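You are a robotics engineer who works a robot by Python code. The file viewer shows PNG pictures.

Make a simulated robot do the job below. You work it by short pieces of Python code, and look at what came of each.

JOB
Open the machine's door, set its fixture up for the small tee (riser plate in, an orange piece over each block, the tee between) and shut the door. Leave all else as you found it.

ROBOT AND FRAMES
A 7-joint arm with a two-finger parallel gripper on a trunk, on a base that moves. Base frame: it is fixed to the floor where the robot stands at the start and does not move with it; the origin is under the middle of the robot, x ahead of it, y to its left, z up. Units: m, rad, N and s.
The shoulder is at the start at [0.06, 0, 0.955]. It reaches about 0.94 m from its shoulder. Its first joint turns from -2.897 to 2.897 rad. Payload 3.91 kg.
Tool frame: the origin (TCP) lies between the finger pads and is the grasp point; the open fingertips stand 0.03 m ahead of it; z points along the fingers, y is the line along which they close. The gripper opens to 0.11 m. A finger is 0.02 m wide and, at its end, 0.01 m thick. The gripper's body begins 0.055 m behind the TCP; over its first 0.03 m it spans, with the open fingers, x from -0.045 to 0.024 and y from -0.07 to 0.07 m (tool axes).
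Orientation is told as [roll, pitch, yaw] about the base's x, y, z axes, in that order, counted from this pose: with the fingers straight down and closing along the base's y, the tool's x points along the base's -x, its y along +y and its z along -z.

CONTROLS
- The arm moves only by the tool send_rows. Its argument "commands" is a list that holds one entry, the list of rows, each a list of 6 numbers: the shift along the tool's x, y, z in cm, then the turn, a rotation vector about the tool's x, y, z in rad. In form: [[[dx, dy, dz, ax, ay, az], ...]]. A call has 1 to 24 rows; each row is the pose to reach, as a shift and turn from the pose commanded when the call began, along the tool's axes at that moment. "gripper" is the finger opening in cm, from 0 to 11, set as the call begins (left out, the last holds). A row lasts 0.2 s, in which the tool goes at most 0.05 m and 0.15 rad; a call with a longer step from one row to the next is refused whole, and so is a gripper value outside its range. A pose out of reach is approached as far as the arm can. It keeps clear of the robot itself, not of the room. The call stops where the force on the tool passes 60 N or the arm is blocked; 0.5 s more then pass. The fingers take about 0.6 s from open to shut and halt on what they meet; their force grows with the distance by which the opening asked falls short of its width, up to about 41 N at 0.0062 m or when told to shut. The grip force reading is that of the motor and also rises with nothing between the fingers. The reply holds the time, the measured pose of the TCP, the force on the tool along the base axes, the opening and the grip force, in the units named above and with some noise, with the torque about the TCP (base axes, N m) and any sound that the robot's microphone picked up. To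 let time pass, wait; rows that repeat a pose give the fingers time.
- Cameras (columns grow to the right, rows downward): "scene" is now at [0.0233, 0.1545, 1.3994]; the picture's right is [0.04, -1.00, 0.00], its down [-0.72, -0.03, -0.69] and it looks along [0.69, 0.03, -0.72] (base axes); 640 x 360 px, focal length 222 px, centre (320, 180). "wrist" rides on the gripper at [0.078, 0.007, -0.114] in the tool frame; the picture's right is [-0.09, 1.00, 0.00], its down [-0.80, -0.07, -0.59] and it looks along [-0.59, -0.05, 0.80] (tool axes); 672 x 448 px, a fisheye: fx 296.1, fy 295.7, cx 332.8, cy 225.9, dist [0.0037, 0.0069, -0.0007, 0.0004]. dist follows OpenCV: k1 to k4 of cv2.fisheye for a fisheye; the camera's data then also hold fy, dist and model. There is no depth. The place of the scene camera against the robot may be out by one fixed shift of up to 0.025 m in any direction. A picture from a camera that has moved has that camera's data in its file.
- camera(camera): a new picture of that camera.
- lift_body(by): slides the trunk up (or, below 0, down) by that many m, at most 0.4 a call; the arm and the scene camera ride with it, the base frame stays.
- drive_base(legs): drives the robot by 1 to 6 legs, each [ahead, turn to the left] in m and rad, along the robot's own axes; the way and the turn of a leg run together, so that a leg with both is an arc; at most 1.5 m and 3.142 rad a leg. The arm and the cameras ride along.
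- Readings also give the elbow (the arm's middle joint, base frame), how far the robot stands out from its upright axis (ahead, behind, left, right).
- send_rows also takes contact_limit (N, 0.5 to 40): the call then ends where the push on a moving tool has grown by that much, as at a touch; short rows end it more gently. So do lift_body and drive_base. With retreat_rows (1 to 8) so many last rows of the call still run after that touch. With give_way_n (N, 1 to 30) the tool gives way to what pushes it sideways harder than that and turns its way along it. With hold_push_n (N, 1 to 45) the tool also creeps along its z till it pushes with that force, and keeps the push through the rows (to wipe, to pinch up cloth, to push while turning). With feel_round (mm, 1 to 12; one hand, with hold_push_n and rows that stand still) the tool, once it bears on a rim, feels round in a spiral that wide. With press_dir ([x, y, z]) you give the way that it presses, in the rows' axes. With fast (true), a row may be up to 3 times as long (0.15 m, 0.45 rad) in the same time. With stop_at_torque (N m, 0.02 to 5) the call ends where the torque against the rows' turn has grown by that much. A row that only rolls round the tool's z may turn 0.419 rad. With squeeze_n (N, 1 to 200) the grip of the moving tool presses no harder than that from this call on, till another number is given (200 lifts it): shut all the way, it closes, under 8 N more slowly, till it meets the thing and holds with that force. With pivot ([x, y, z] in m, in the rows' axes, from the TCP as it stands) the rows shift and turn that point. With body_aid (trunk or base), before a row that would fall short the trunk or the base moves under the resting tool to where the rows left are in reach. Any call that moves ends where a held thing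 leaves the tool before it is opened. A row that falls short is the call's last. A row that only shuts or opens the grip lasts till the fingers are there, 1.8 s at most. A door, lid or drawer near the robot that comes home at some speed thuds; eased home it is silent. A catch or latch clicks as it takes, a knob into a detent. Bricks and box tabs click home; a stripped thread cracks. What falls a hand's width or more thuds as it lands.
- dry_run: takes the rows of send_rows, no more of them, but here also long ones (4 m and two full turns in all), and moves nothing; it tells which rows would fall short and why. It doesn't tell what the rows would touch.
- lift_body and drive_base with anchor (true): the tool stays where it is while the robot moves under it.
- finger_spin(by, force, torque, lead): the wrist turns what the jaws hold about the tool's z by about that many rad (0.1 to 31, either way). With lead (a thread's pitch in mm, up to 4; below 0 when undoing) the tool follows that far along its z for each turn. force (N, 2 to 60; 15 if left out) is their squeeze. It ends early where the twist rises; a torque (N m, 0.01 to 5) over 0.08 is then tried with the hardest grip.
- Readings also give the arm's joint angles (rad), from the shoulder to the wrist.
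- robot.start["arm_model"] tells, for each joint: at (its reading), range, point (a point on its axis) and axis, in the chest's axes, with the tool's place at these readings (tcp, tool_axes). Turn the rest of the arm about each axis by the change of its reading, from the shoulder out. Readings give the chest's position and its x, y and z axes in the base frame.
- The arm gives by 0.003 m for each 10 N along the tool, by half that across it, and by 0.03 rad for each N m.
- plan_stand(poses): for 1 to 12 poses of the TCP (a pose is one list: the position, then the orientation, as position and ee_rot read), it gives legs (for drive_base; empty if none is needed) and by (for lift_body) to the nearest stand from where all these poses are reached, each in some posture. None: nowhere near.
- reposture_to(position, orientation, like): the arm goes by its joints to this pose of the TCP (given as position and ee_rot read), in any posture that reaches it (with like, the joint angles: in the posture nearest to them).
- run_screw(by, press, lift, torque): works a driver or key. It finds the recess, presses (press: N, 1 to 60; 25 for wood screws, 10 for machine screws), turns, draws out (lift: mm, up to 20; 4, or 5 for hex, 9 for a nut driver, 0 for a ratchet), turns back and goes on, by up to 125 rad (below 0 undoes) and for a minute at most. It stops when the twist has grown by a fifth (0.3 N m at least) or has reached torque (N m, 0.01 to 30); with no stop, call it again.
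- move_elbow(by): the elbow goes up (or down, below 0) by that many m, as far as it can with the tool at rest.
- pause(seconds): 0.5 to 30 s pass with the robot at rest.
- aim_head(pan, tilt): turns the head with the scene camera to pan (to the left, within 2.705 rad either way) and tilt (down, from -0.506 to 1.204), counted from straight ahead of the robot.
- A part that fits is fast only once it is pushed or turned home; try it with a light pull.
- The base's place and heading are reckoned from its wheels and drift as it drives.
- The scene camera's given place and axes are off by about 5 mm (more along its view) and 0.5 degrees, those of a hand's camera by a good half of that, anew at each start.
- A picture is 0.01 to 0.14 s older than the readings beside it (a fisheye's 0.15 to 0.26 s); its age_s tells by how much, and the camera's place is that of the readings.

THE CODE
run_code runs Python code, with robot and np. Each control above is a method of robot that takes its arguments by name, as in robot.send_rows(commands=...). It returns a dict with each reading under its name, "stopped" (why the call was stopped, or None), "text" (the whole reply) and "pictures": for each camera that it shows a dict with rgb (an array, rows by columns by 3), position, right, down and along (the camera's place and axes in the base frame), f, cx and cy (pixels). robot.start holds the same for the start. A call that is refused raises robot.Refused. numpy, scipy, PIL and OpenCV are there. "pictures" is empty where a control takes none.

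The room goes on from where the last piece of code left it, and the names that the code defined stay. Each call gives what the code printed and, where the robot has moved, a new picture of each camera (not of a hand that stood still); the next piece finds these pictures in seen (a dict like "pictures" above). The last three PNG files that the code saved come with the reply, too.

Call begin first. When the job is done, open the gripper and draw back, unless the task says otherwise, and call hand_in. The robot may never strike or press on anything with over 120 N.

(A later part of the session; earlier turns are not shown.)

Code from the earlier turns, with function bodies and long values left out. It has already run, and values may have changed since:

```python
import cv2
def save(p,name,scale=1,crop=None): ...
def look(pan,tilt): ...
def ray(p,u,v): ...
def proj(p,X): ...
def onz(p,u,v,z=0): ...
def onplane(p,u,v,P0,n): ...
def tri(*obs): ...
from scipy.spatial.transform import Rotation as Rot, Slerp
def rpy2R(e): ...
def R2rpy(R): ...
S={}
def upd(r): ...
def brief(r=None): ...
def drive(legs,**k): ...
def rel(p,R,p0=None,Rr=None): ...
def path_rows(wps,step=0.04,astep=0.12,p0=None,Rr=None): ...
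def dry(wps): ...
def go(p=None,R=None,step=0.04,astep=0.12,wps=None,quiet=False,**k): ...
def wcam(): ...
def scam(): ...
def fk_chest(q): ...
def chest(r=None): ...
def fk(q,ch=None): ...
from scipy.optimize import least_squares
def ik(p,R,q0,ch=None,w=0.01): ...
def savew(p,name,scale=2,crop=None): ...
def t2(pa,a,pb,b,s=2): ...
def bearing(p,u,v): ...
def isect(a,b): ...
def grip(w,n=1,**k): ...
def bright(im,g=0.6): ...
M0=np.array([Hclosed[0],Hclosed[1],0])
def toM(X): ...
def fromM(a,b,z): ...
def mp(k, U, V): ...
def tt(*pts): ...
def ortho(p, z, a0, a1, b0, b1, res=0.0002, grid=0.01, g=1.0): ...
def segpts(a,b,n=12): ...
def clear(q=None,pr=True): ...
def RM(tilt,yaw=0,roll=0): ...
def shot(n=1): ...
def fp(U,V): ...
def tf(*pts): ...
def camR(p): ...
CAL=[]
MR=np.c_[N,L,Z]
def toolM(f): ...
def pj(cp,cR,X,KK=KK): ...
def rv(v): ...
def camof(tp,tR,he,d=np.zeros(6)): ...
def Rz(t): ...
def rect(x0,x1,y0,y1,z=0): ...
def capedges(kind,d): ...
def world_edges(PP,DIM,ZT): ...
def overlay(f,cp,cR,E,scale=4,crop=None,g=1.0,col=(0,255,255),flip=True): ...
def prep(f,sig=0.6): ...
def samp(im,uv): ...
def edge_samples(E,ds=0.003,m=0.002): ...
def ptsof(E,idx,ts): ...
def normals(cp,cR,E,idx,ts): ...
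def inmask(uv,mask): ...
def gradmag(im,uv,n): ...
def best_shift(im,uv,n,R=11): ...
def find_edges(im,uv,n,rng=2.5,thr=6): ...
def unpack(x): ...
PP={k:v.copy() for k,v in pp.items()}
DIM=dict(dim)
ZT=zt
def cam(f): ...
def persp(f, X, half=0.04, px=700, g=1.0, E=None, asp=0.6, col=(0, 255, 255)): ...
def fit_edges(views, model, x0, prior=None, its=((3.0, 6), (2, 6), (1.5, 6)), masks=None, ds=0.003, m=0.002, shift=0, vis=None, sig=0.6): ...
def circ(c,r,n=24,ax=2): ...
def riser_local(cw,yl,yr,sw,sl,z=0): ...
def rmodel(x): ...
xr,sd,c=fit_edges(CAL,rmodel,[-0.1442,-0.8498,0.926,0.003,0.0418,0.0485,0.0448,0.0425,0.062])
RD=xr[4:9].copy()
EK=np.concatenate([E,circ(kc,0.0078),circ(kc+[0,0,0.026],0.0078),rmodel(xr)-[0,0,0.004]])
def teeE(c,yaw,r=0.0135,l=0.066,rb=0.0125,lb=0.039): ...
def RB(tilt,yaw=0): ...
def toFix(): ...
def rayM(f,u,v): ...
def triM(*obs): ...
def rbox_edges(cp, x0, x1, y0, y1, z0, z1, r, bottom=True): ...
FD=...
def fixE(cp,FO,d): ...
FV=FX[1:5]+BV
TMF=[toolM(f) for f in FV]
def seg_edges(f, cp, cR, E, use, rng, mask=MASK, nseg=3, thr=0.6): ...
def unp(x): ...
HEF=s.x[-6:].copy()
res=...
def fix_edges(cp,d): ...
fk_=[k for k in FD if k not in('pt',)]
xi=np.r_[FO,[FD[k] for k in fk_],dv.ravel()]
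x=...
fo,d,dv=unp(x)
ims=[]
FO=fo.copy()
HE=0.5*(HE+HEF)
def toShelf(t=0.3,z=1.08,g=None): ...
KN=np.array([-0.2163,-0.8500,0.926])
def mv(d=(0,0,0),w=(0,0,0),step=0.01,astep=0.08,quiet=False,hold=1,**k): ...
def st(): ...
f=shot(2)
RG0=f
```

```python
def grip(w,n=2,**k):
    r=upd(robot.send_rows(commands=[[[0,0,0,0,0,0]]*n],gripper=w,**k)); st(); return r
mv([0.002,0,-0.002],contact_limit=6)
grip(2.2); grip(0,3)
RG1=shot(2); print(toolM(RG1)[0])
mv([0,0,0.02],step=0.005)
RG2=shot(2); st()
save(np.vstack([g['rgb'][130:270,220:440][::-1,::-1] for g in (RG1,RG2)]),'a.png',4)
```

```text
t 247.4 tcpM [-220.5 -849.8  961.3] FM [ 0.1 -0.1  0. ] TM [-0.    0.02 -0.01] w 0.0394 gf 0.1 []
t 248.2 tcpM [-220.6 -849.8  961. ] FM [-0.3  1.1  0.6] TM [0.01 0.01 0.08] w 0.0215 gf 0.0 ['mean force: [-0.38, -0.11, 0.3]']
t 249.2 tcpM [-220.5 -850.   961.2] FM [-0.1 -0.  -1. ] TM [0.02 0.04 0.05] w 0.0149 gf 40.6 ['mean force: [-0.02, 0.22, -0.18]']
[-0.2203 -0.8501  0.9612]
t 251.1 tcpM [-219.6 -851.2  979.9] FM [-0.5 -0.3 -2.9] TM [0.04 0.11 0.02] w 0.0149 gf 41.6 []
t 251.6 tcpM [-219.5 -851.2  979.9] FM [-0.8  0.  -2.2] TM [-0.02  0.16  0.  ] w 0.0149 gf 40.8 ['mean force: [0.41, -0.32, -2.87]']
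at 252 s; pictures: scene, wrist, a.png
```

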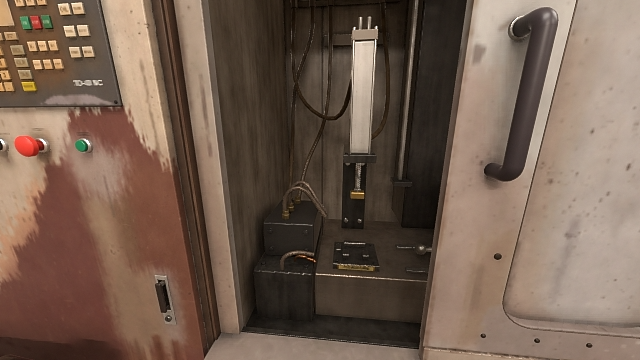

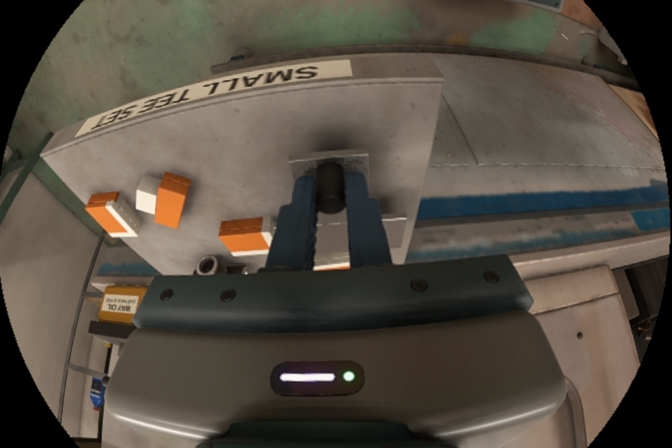

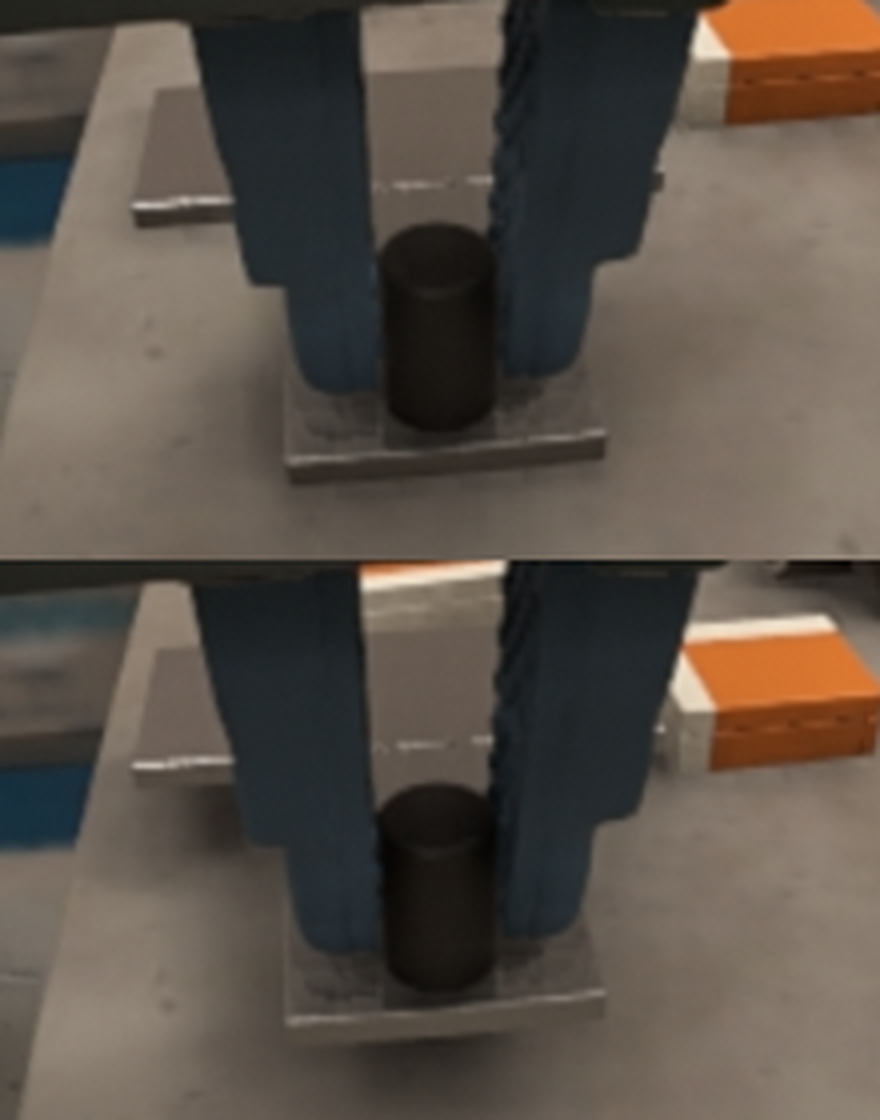

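```python
BODY=np.zeros((448,672),np.uint8); cv2.circle(BODY,(333,226),322,1,-1)
cv2.fillPoly(BODY,[np.array([(120,448),(125,285),(148,268),(330,266),(520,248),(545,255),(580,448)])],0); BODY[:4]=0
def fmask(f,extra=None,dil=3):
    im=cv2.GaussianBlur(f['rgb'].astype(np.float32),(0,0),1.0)
    blue=(im[...,2]>im[...,0]*1.05+1); blue[:160]=False; blue[:,:140]=False; blue[:,525:]=False
    m=BODY.copy(); m[cv2.dilate(blue.astype(np.uint8),np.ones((2*dil+1,2*dil+1),np.uint8))>0]=0
    if extra is not None:
        ex=np.zeros_like(m)
        for X in extra: cv2.fillConvexPoly(ex,cv2.convexHull(np.round(pj(*cam(f),X)).astype(np.int32)),1)
        m[cv2.dilate(ex,np.ones((7,7),np.uint8))>0]=0
    return m
def localize(f,efun,mask,rngs=(2.5,1.5,1.2),sp=0.0007,sr=0.0015,thr=0.6,pr=True):
    tm=toolM(f); d=np.zeros(6)
    for rng in rngs:
        cp,cR=camof(*tm,HE,d); E,u=efun(cp); i,t,q,n,g=[np.array(z) for z in zip(*seg_edges(f,cp,cR,E,u,rng,mask,thr=thr))]
        X=ptsof(E,i,t)
        def res(d): return np.r_[((pj(*camof(*tm,HE,d),X)-q)*n).sum(1)/0.4,d/([sp]*3+[sr]*3)]
        s=least_squares(res,d,x_scale=0.001,loss='soft_l1'); d=s.x
    f['cam']=camof(*tm,HE,d); f['tool']=(tm[0]+d[:3],rv(d[3:])@tm[1])
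    if pr: print('loc n',len(i),'rms',round(float(np.sqrt(np.mean(s.fun[:-6]**2))*0.4),2),'d',np.round(d*1000,2),'sd',np.round(np.sqrt(np.diag(np.linalg.inv(s.jac.T@s.jac)))[:3]*1000,2))
    return f['tool']
def shelfE(keys):
    def fn(cp):
        E=world_edges({k:PP[k] for k in keys},DIM,ZT); return E,np.ones(len(E),bool)
    return fn
m=fmask(RG1); tp,tR=localize(RG1,shelfE(['L','R','end','long']),m)
def rmodel3(x):
    e=riser_local(*RD); lo=riser_local(*RD,z=-0.004)[[2,4,6]]
    return np.concatenate([e,lo])@Rz(x[2]).T+[x[0],x[1],xr[2]]
x,sd,c=fit_edges([RG1],rmodel3,[xr[0],xr[1],xr[3]],masks=[m],its=((1.5,3),(1.5,3),(1.2,3)),prior=[0.001,0.001,0.02]); print(x*1000,sd*1000,c)
save(persp(RG1,[-0.19,-0.85,0.93],0.06,asp=0.7,px=1100,g=0.7,E=rmodel3(x)),'a.png')
```

```text
loc n 24 rms 0.3 d [ 0.11 -0.23 -0.13  1.21  0.07 -0.44] sd [0.45 0.41 0.38]
[-144.1724 -849.8442   -1.0847] [0.1057 0.1576 2.6197] (np.float64(0.086), 65)
at 252 s; pictures: a.png
```

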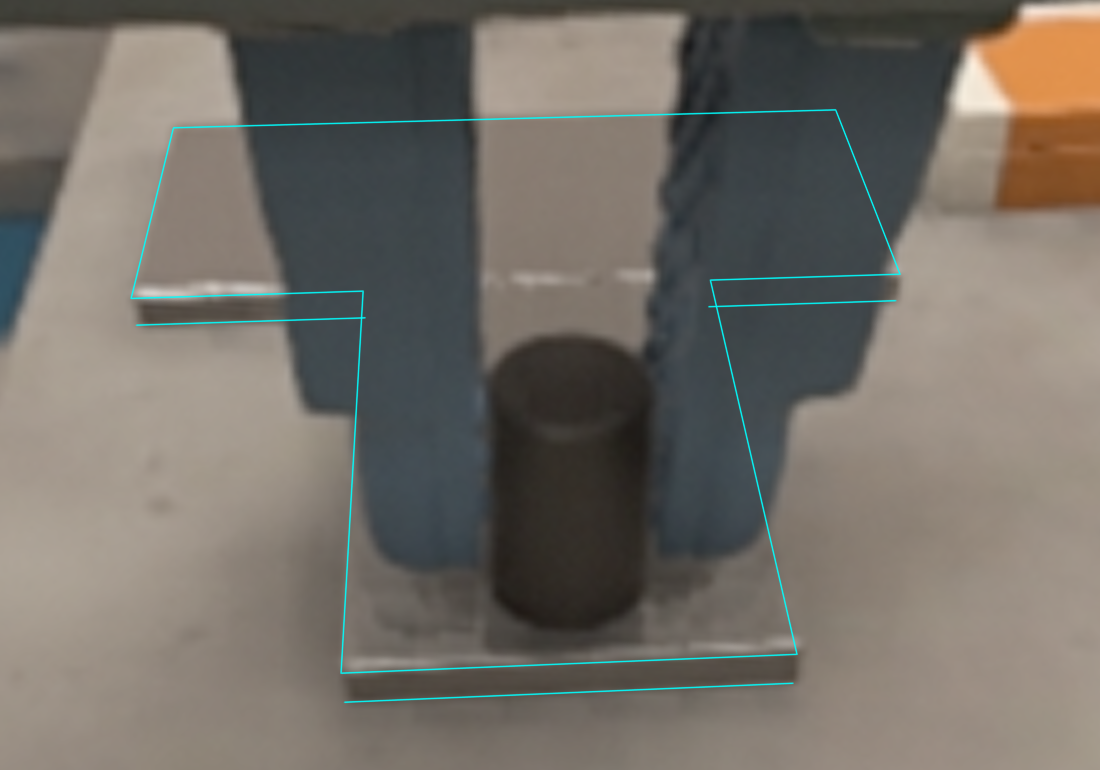

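```python
def set_hold(tp,tR,P,Rp): S['hold']=(tR.T@(np.array(P)-tp),tR.T@Rp)
def tool_for(P,Rp):
    pt,Rt=S['hold']; R=Rp@Rt.T; return np.array(P)-R@pt,R
def part_at(tp,tR): pt,Rt=S['hold']; return tp+tR@pt,tR@Rt
def goM(p,R,**k): return go(M0+MR@np.array(p),MR@R,**k)
set_hold(tp,tR,[x[0],x[1],xr[2]],Rz(0.001)); print(S['hold'][0])
TGT=(FO[:3]+[0,0,0.004],Rz(FO[3]))
p1,R1=tool_for(TGT[0]+[0,0,0.035],TGT[1]); print(p1)
Rw=MR@R1
go(wps=[(fromM(-0.22,-0.85,1.08),Rw),(fromM(-0.17,-0.55,1.13),Rw),(fromM(-0.12,-0.25,1.13),Rw),(fromM(0.1,-0.25,1.13),Rw)],step=0.03,quiet=True); st(); clear()
goM(p1,R1,step=0.02,quiet=True); st(); clear()
f=shot(3); save(bright(f['rgb'])[20:280,150:520][::-1,::-1],'a.png',3)
```

```text
[-0.0596  0.0004  0.0587]
[ 0.2595 -0.2499  1.1146]
t 260.3 tcpM [  98.9 -249.4 1127.3] FM [ 0.3  0.1 -2.6] TM [ 0.01  0.15 -0.02] w 0.0149 gf 40.8 []
   clear {'door': (0.094, 'fore2'), 'handle': (0.13, 'fore2'), 'pad': (0.201, 'wrist'), 'mount': (0.21, 'fore2'), 'jamb': (0.26, 'fore2'), 'shelf': (0.363, 'upper'), 'hose': (0.21, 'wrist')} tcpM [ 0.0989 -0.2494  1.1273] elbowM [-0.3055 -0.3431  1.3625]
t 262.6 tcpM [ 260.1 -250.4 1117. ] FM [-0.8  0.2 -2.3] TM [0.01 0.15 0.  ] w 0.0149 gf 40.7 []
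   clear {'door': (0.079, 'fore2'), 'handle': (0.119, 'fore'), 'pad': (0.052, 'wrist'), 'mount': (0.064, 'fore2'), 'jamb': (0.263, 'fore2'), 'shelf': (0.362, 'upper'), 'hose': (0.081, 'wrist')} tcpM [ 0.2601 -0.2504  1.117 ] elbowM [-0.1611 -0.2888  1.3007]
at 263 s; pictures: scene, wrist, a.png
```

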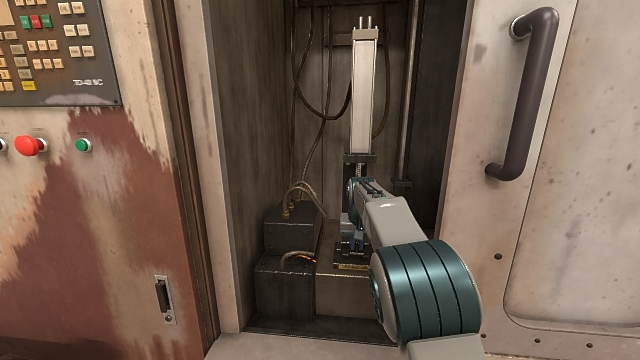

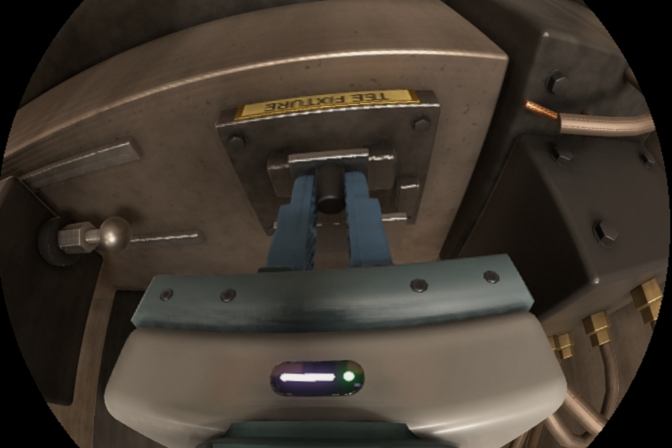

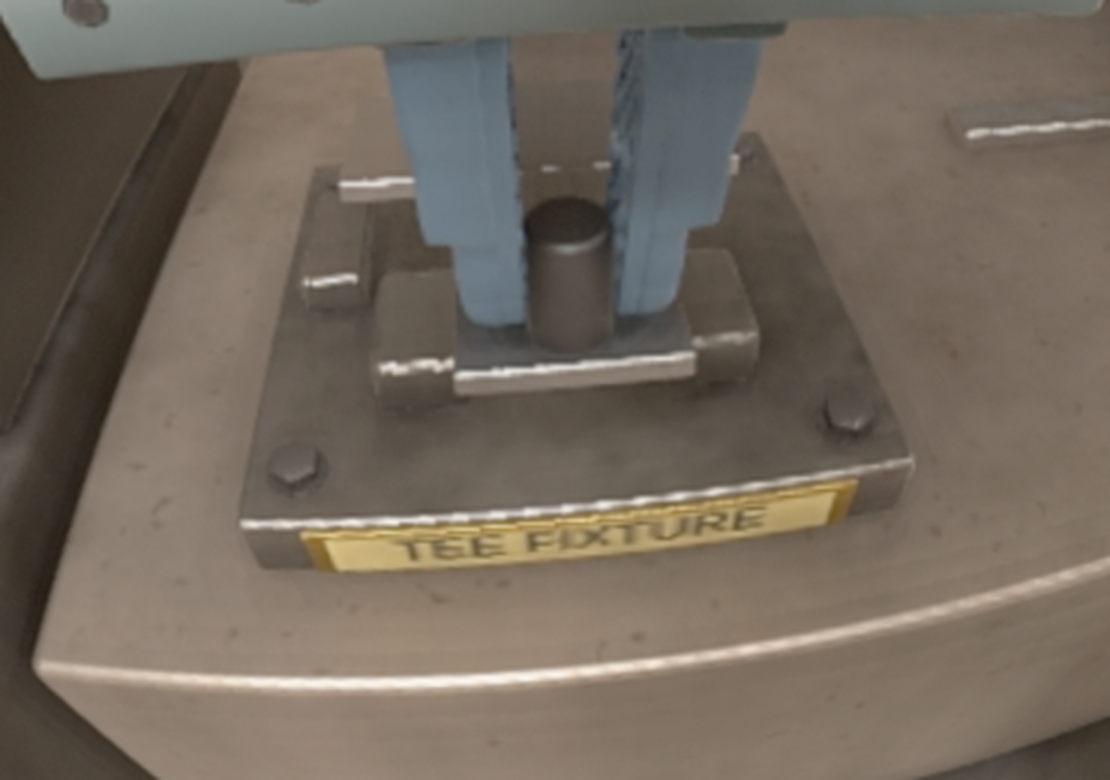

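```python
def held_hulls(f,shapes):
    P,R=part_at(*(f['tool'] if 'tool' in f else toolM(f))); return [np.array(s).reshape(-1,3)@R.T+P for s in shapes]
def boxpts(x0,x1,y0,y1,z0,z1): return np.array([(x,y,z) for x in(x0,x1) for y in(y0,y1) for z in(z0,z1)])
RSH=[boxpts(-RD[0]/2,RD[0]/2,-RD[2],RD[1],-0.004,0),boxpts(-RD[0]/2-RD[4],0,-RD[3]/2,RD[3]/2,-0.004,0),boxpts(-0.08,-0.064,-0.008,0.008,0,0.024)]
FIXED=[]   # hulls of what lies in the fixture
def locfix(shapes,Eloc,n=3,show=True,name='a.png',half=0.09):
    f=shot(n); m=fmask(f,held_hulls(f,shapes)+FIXED)
    tp,tR=localize(f,lambda cp:fixE(cp,FO,FD),m)
    P,R=part_at(tp,tR); e=Rot.from_matrix(TGT[1]@R.T).as_rotvec()
    print('part-target mm',np.round((P-TGT[0])*1000,2),'rot to go mrad',np.round(e*1000,1))
    if show:
        E,u=fixE(cam(f)[0],FO,FD)
        save(persp(f,[0.30,-0.25,1.05],half,px=1200,asp=0.7,g=0.55,E=[(E[u],(0,255,255)),(Eloc@R.T+P,(255,255,0))]),name)
    S['f']=f
    return P,R,e
REL=np.concatenate([riser_local(*RD),riser_local(*RD,z=-0.004)[[2,4,6]]])
P,R,e=locfix(RSH,REL,show=False)
def correct(P,R,e,dz,**k):
    tp,tR=S['f']['tool']; p2,R2=tool_for(TGT[0]+[0,0,dz],TGT[1])
    return mv(p2-tp,Rot.from_matrix(R2@tR.T).as_rotvec(),**k)
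correct(P,R,e,0.021,step=0.005)
P,R,e=locfix(RSH,REL)
```

```text
loc n 40 rms 0.34 d [-1.17 -0.14 -0.29 -0.44  0.41 -0.29] sd [0.17 0.19 0.2 ]
part-target mm [-0.21  0.12 36.92] rot to go mrad [-8.3 -2.4  0.2]
t 264.8 tcpM [ 261.  -248.8 1099.9] FM [ 0.5  1.3 -2.7] TM [0.03 0.16 0.01] w 0.0149 gf 40.5 []
loc n 30 rms 0.27 d [-0.45  0.33 -0.27 -0.64 -0.46  0.64] sd [0.16 0.18 0.18]
part-target mm [ 0.49  0.85 21.2 ] rot to go mrad [ 0.5  5.8 -0.3]
at 265 s; pictures: scene, wrist, a.png
```

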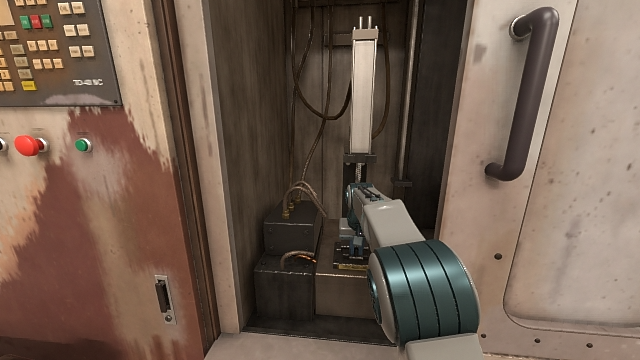

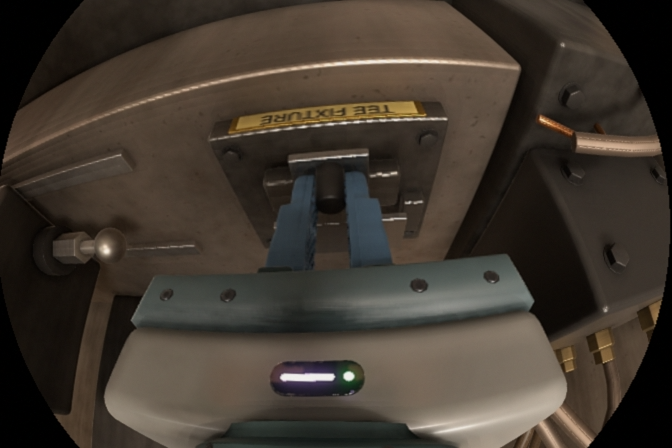

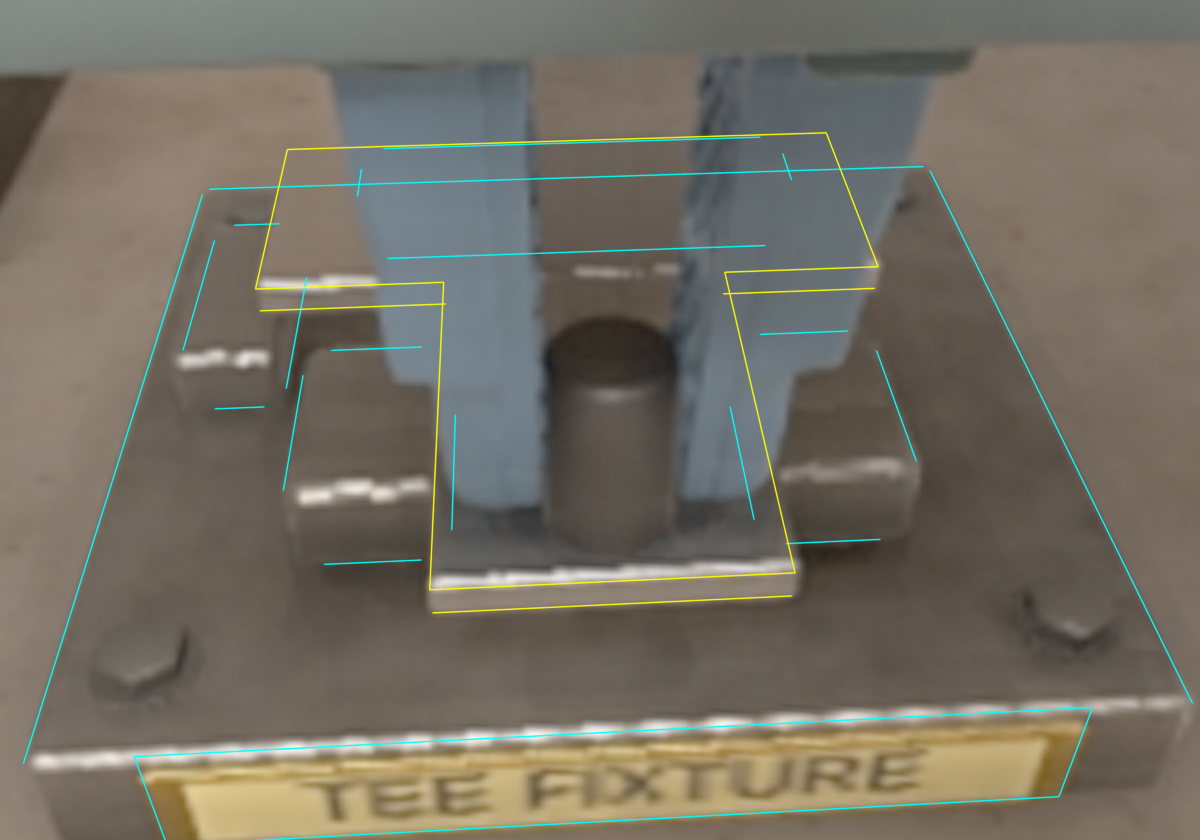

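```python
correct(P,R,e*0.5,0.018,step=0.003)
P,R,e=locfix(RSH,REL,show=False)
for dz in (0.012,0.005):
    r=correct(P,R,e,dz,step=0.002,contact_limit=4)
    P,R,e=locfix(RSH,REL)
    if r['stopped']: break
```

```text
t 265.9 tcpM [ 260.4 -251.2 1097.1] FM [ 0.1  0.1 -3.1] TM [-0.02  0.16  0.01] w 0.0149 gf 41.2 []
loc n 33 rms 0.48 d [-0.51  0.83  0.33 -1.03 -2.16  0.36] sd [0.2  0.19 0.21]
part-target mm [-0.32 -0.04 18.63] rot to go mrad [ 0.7  1.1 -1.5]
t 267.5 tcpM [ 259.9 -249.9 1092.2] FM [ 0.2  0.1 -3. ] TM [ 0.03  0.14 -0.02] w 0.0149 gf 41.1 []
loc n 30 rms 0.32 d [-0.61  0.44 -0.87 -0.62 -1.31  0.36] sd [0.17 0.17 0.2 ]
part-target mm [-0.4  -0.29 11.66] rot to go mrad [ 0.7 -0.6  0.2]
t 269.2 tcpM [ 260.4 -249.9 1085.2] FM [-0.2 -0.4 -2.6] TM [ 0.02  0.12 -0.01] w 0.0149 gf 40.9 []
loc n 34 rms 0.36 d [-0.83  0.39 -0.74 -1.87 -1.1   1.37] sd [0.16 0.23 0.18]
part-target mm [-0.56 -0.12  4.95] rot to go mrad [ 2.3 -0.6 -0.1]
at 270 s; pictures: scene, wrist, a.png
```

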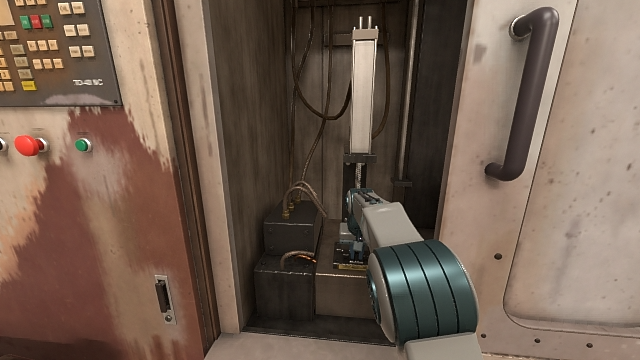

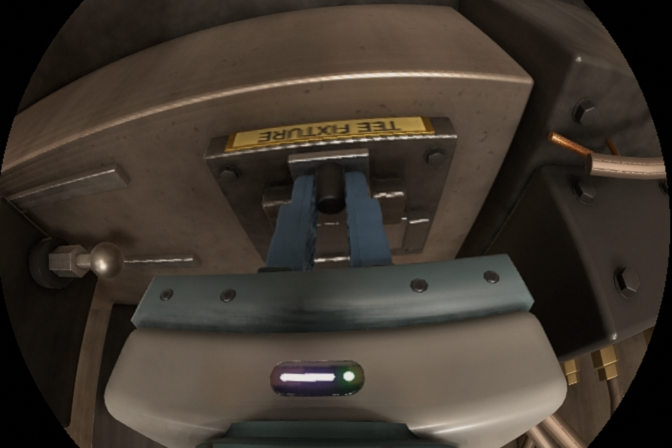

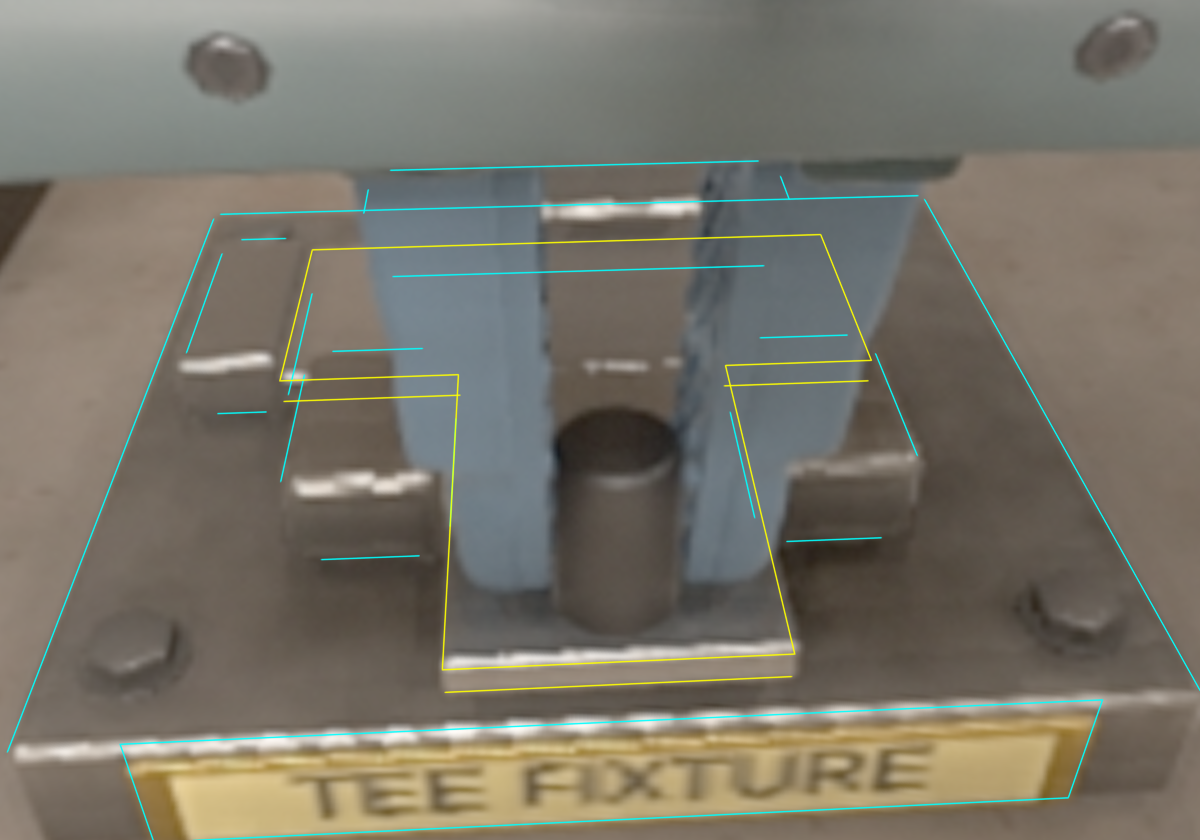

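```python
r=correct(P,R,e,-0.002,step=0.001,contact_limit=4)
P,R,e=locfix(RSH,REL); st()
```

```text
t 271.8 tcpM [ 259.8 -249.7 1080.8] FM [-2.  -0.2 -3.1] TM [0.   0.18 0.02] w 0.0149 gf 40.9 ["stopped in row 8: the force on the tool changed by as much as was asked; the commanded pose now lies on the row's line, as far along as the tool got"]
loc n 37 rms 0.43 d [-1.44  0.93  0.37 -0.33 -4.06  0.63] sd [0.18 0.17 0.21]
part-target mm [-0.57 -0.14  1.92] rot to go mrad [1.  1.9 0.2]
t 272.3 tcpM [ 259.8 -250.  1080.7] FM [-1.7  1.1 -3. ] TM [ 0.    0.15 -0.03] w 0.0149 gf 40.6 ['mean force: [-1.03, 0.5, -3.03]']
at 272 s; pictures: scene, wrist, a.png
```

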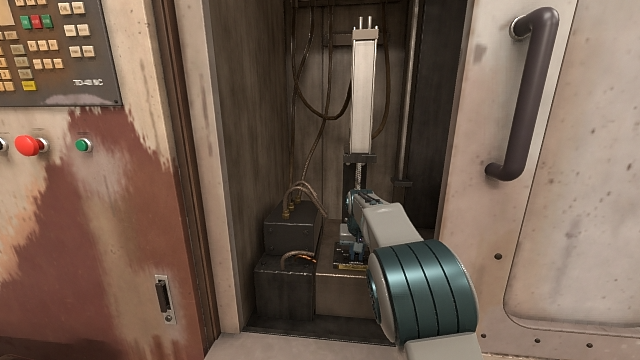

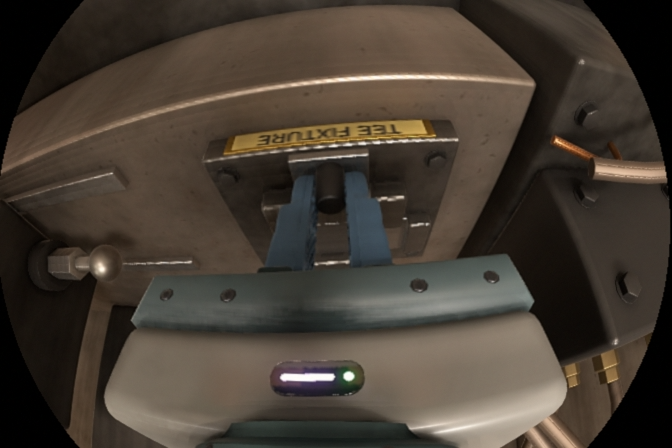

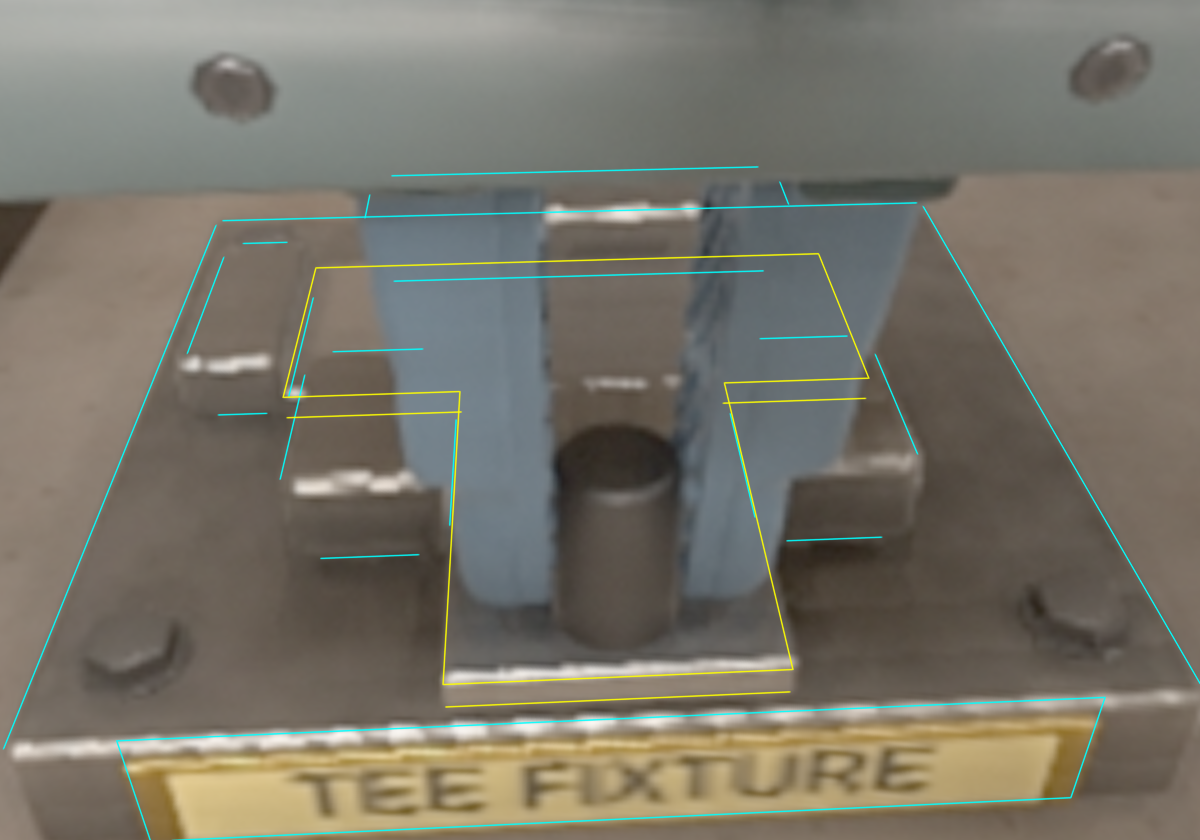

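```python
def meanF(t=0.5):
    r=upd(robot.pause(seconds=t)); l=[l for l in r['text'].split('\n') if l.startswith('mean force')][0]
    return MR.T@np.array(eval(l.split(':')[1]))
for i in range(4):
    mv([0,0,-0.001],quiet=True,hold=0); F=meanF(); print(np.round(F,1),np.round(toM(S['p'])*1000,1),MR.T@S['r']['ft_torque'])
    if F[2]>0.5: break
P,R,e=locfix(RSH,REL)
```

```text
[-2.8  0.2 -2.4] [ 259.8 -249.9 1080.8] [0.012  0.1722 0.02  ]
[-3.4 -0.  -1.8] [ 260.1 -250.5 1081.1] [0.0021 0.1712 0.    ]
[-4.4  0.8 -1.1] [ 258.5 -250.7 1079.2] [ 0.0005  0.0906 -0.03  ]
[-4.8  0.5 -0.2] [ 258.4 -250.7 1079. ] [-0.0351  0.0466  0.02  ]
loc n 33 rms 0.41 d [-1.05  0.65  0.3  -1.15 -0.49  0.79] sd [0.16 0.2  0.17]
part-target mm [-0.45 -0.28  0.88] rot to go mrad [ 1.   5.1 -0.9]
at 276 s; pictures: scene, wrist, a.png
```

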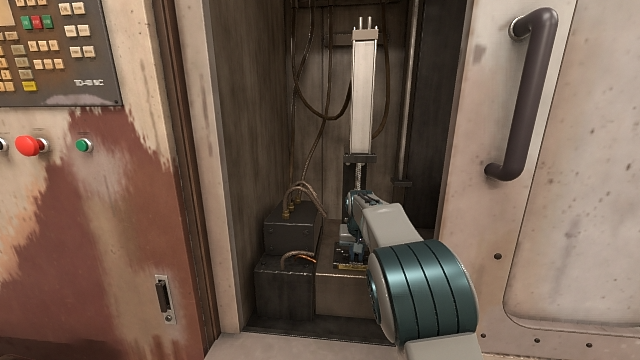

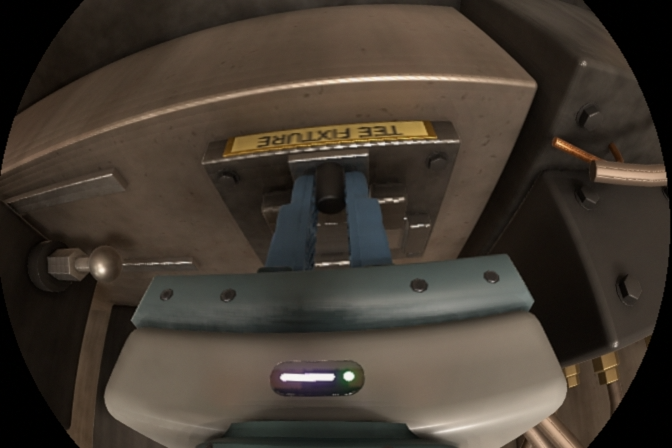

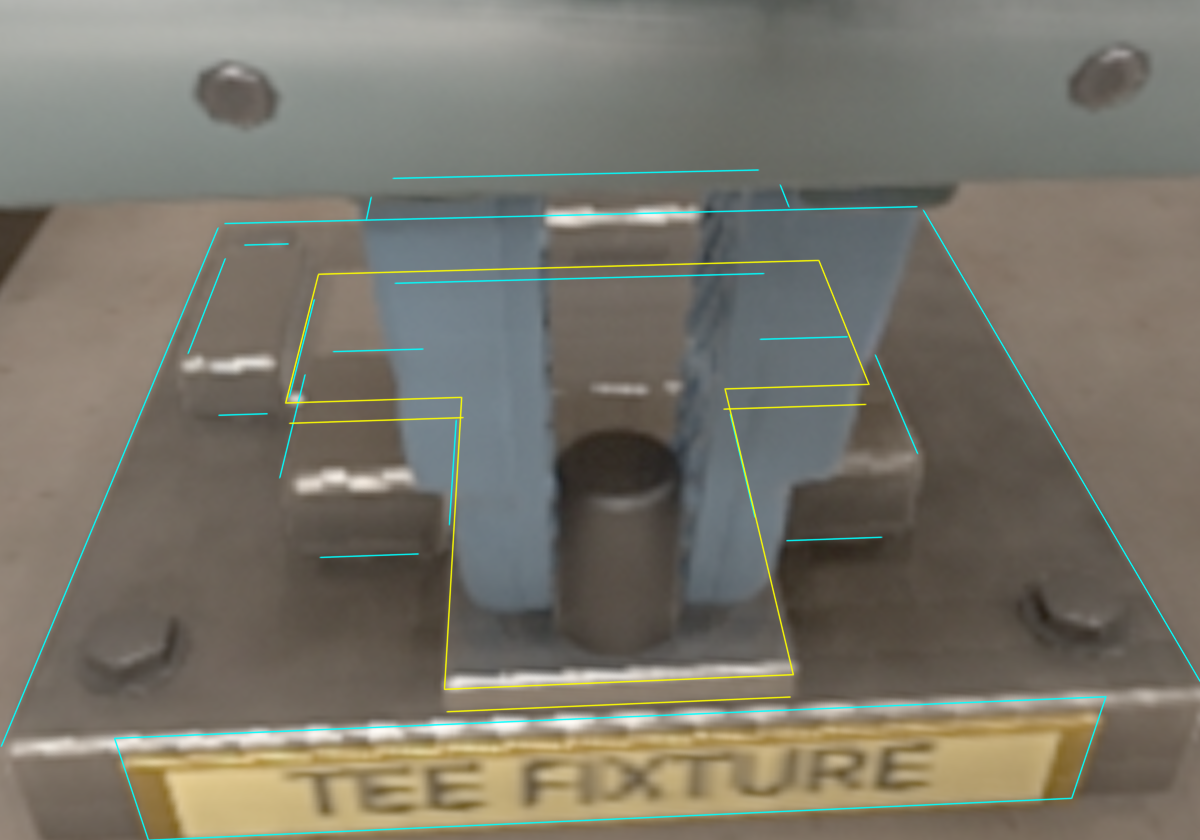

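```python
for d in ([-0.0008,0,0],[-0.0005,0,0],[0,0,-0.0008],[0,0,-0.0008]):
    mv(d,quiet=True,hold=0); F=meanF(); print(np.round(F,1),np.round(toM(S['p'])*1000,1),MR.T@S['r']['ft_torque'])
    if F[2]>2: break
P,R,e=locfix(RSH,REL)
```

```text
[-1.7  1.5  0.9] [ 258.3 -250.7 1078.9] [0.0596 0.1973 0.02  ]
[-0.   2.5  1.7] [ 258.  -250.7 1078.9] [0.0523 0.0759 0.13  ]
[-0.2  2.1  2.5] [ 259.4 -250.3 1080.3] [0.056  0.1366 0.08  ]
loc n 33 rms 0.39 d [-1.17 -0.53 -0.24 -1.22 -0.51  0.02] sd [0.17 0.19 0.16]
part-target mm [-1.24 -0.15  0.71] rot to go mrad [-1.4  5.4 -2.8]
at 279 s; pictures: scene, wrist, a.png
```

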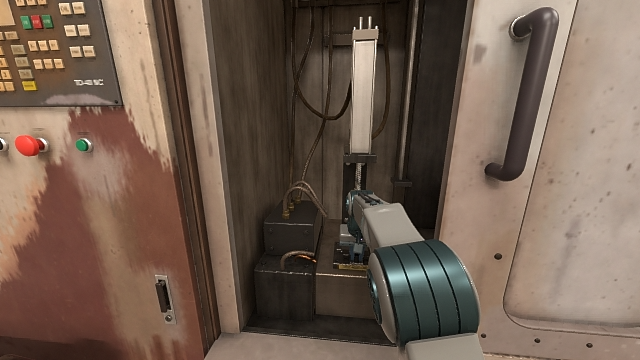

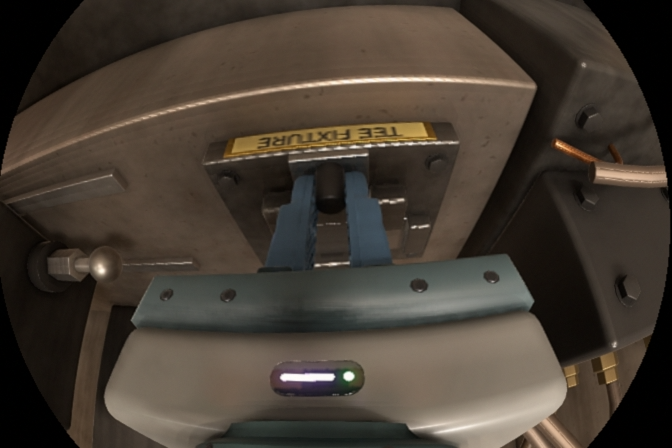

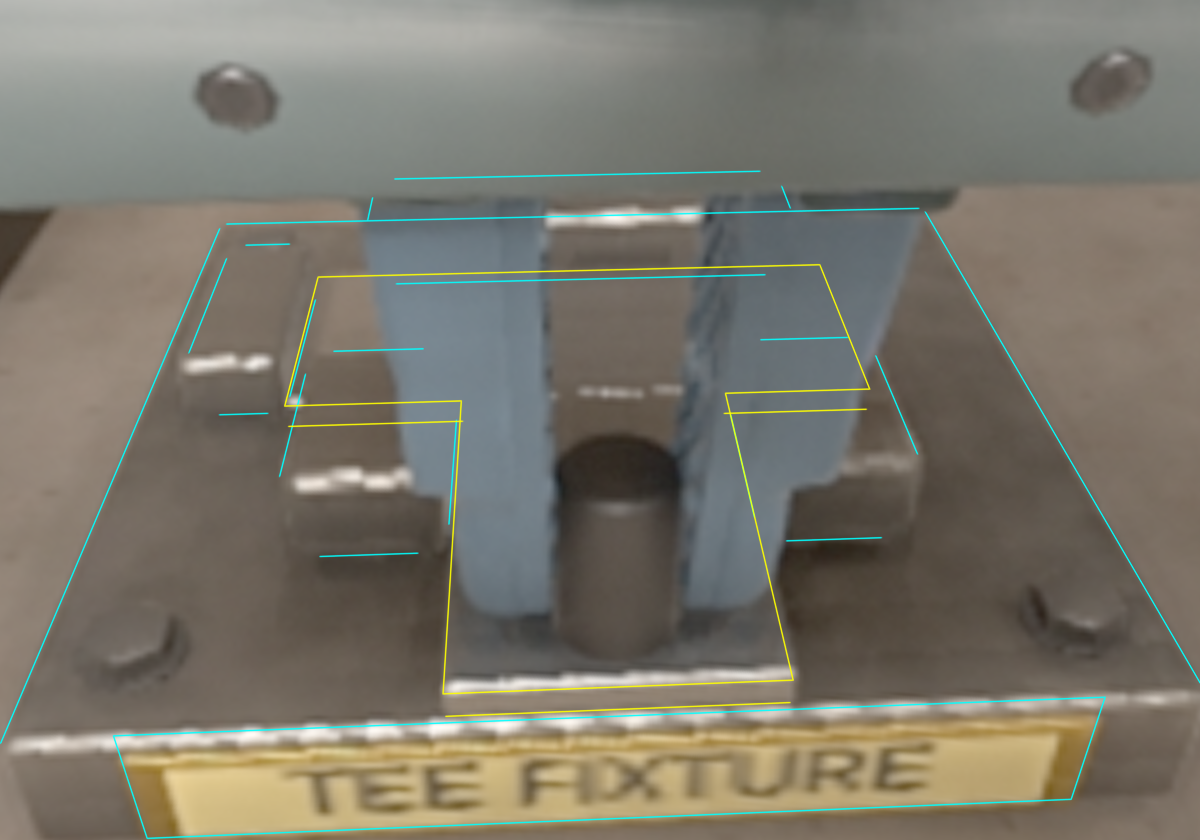

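```python
grip(2.2,2)
mv([-0.003,0,0.04],step=0.01,contact_limit=6)
go(fromM(0.275,-0.25,1.125),RM(0.42),gripper=11,quiet=True); clear()
f=shot(4); m=fmask(f,[s@TGT[1].T+TGT[0] for s in RSH]); localize(f,lambda cp:fixE(cp,FO,FD),m)
save(persp(f,[0.31,-0.25,1.045],0.085,px=1200,asp=0.6,g=0.55),'a.png')
save(persp(f,[0.31,-0.25,1.045],0.085,px=1200,asp=0.6,g=0.55,E=REL@TGT[1].T+TGT[0]),'b.png')
```

```text
t 280.7 tcpM [ 259.9 -249.9 1082.2] FM [0.  0.5 0.2] TM [-0.01 -0.04  0.04] w 0.0222 gf 0.1 ['mean force: [-0.18, 0.62, -0.86]']
t 282.8 tcpM [ 256.7 -250.1 1118.3] FM [ 0.2  0.2 -0.2] TM [ 0.02  0.   -0.03] w 0.0222 gf 0.0 []
   clear {'door': (0.08, 'fore2'), 'handle': (0.119, 'fore'), 'pad': (0.041, 'wrist'), 'mount': (0.061, 'fore2'), 'jamb': (0.262, 'fore2'), 'shelf': (0.362, 'upper'), 'hose': (0.075, 'wrist')} tcpM [ 0.2749 -0.2515  1.1265] elbowM [-0.1603 -0.2888  1.3002]
loc n 44 rms 0.31 d [-1.44  0.51 -0.07  0.05 -2.55 -0.15] sd [0.18 0.19 0.21]
at 284 s; pictures: scene, wrist, a.png, b.png
```

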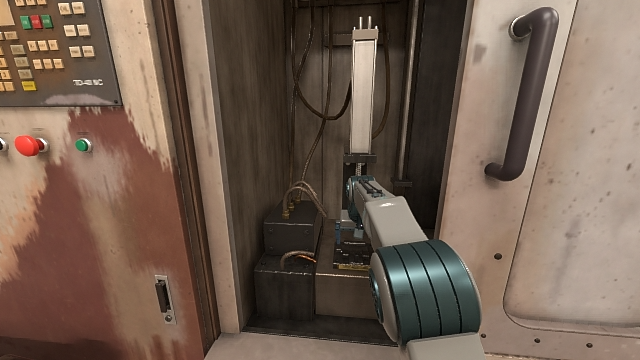

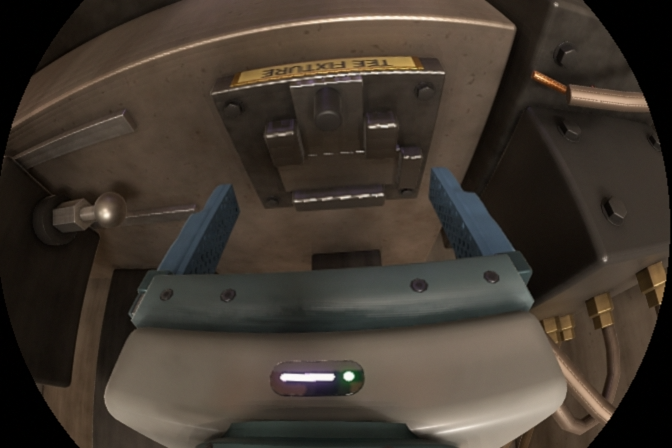

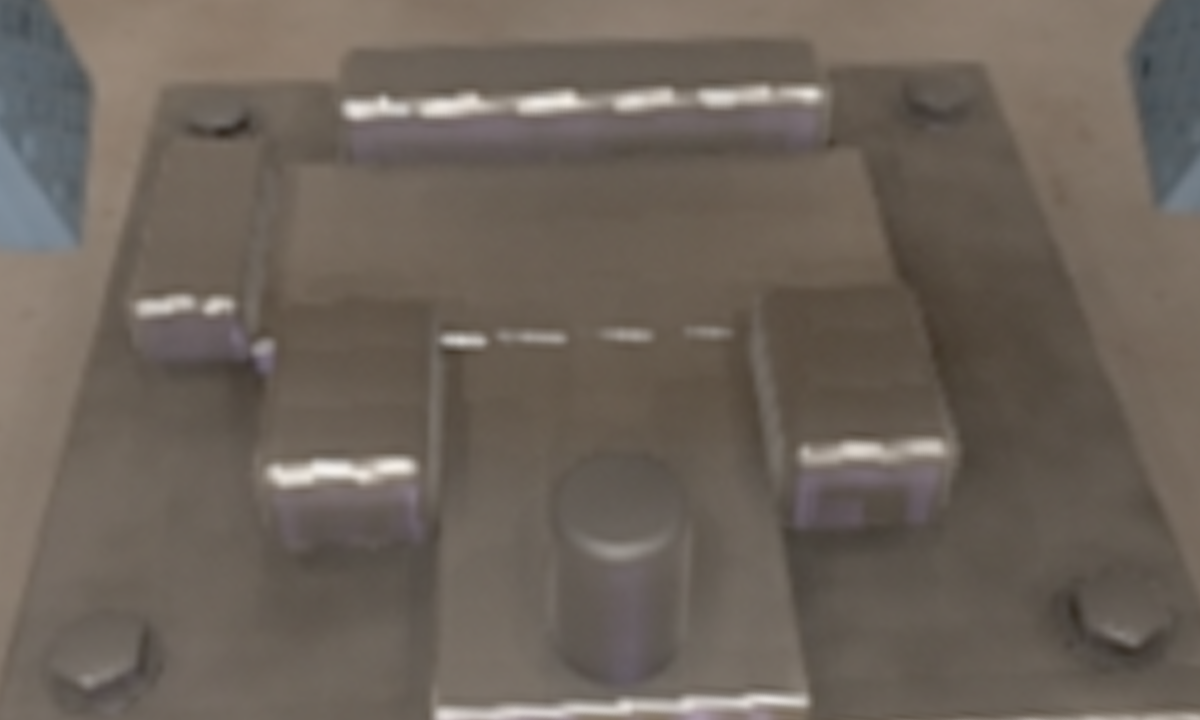

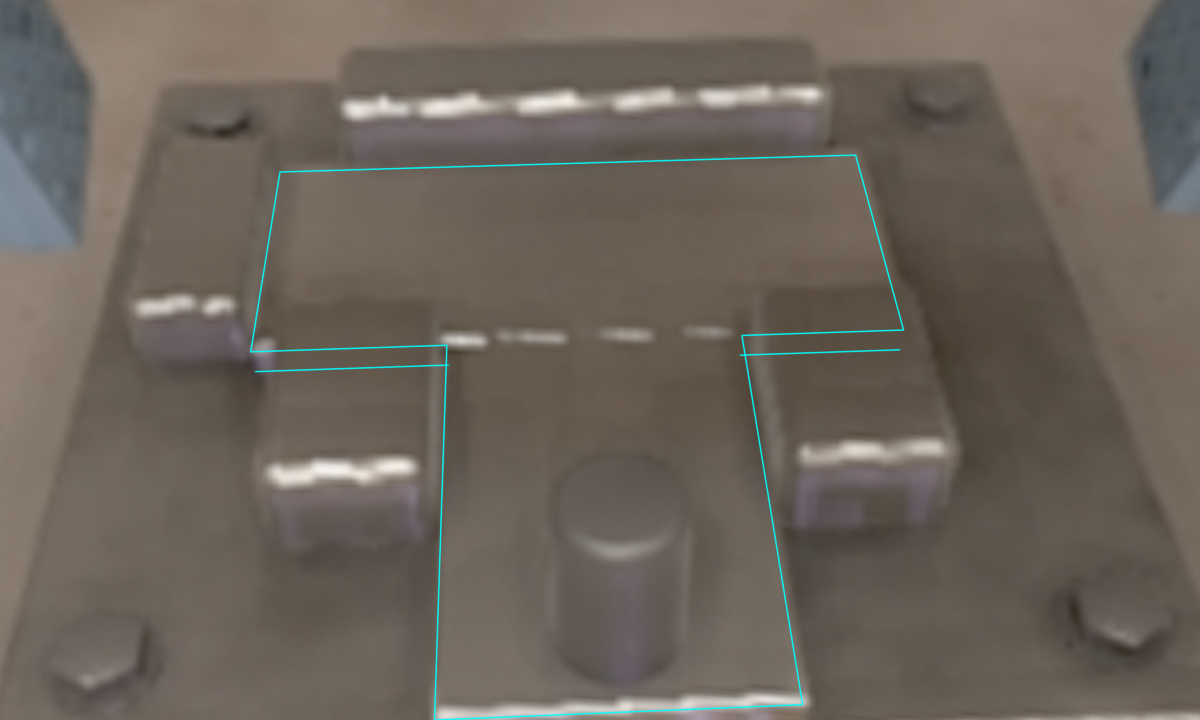

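```python
FIXED=[s@TGT[1].T+TGT[0] for s in RSH]
def loc2M(k,p): return Rz(PP[k][2])@np.array(p)+[PP[k][0],PP[k][1],ZT]
ims=[persp(CAL[2],loc2M('end',[-0.02,-0.005,-0.007]),0.025,g=0.8),persp(CAL[3],loc2M('end',[-0.02,-0.005,-0.007]),0.025,g=0.8),persp(CAL[8],loc2M('end',[-0.02,-0.005,-0.007]),0.025,g=0.8),persp(RG0,loc2M('end',[-0.02,-0.005,-0.007]),0.025,g=0.8),persp(CAL[8],loc2M('long',[-0.003,0.04,-0.007]),0.025,g=0.8),persp(CAL[5],loc2M('long',[-0.003,0.04,-0.007]),0.025,g=0.8)]
save(np.vstack([np.hstack(ims[2*i:2*i+2]) for i in range(3)]),'a.png')
```

```text
at 284 s; pictures: a.png
```

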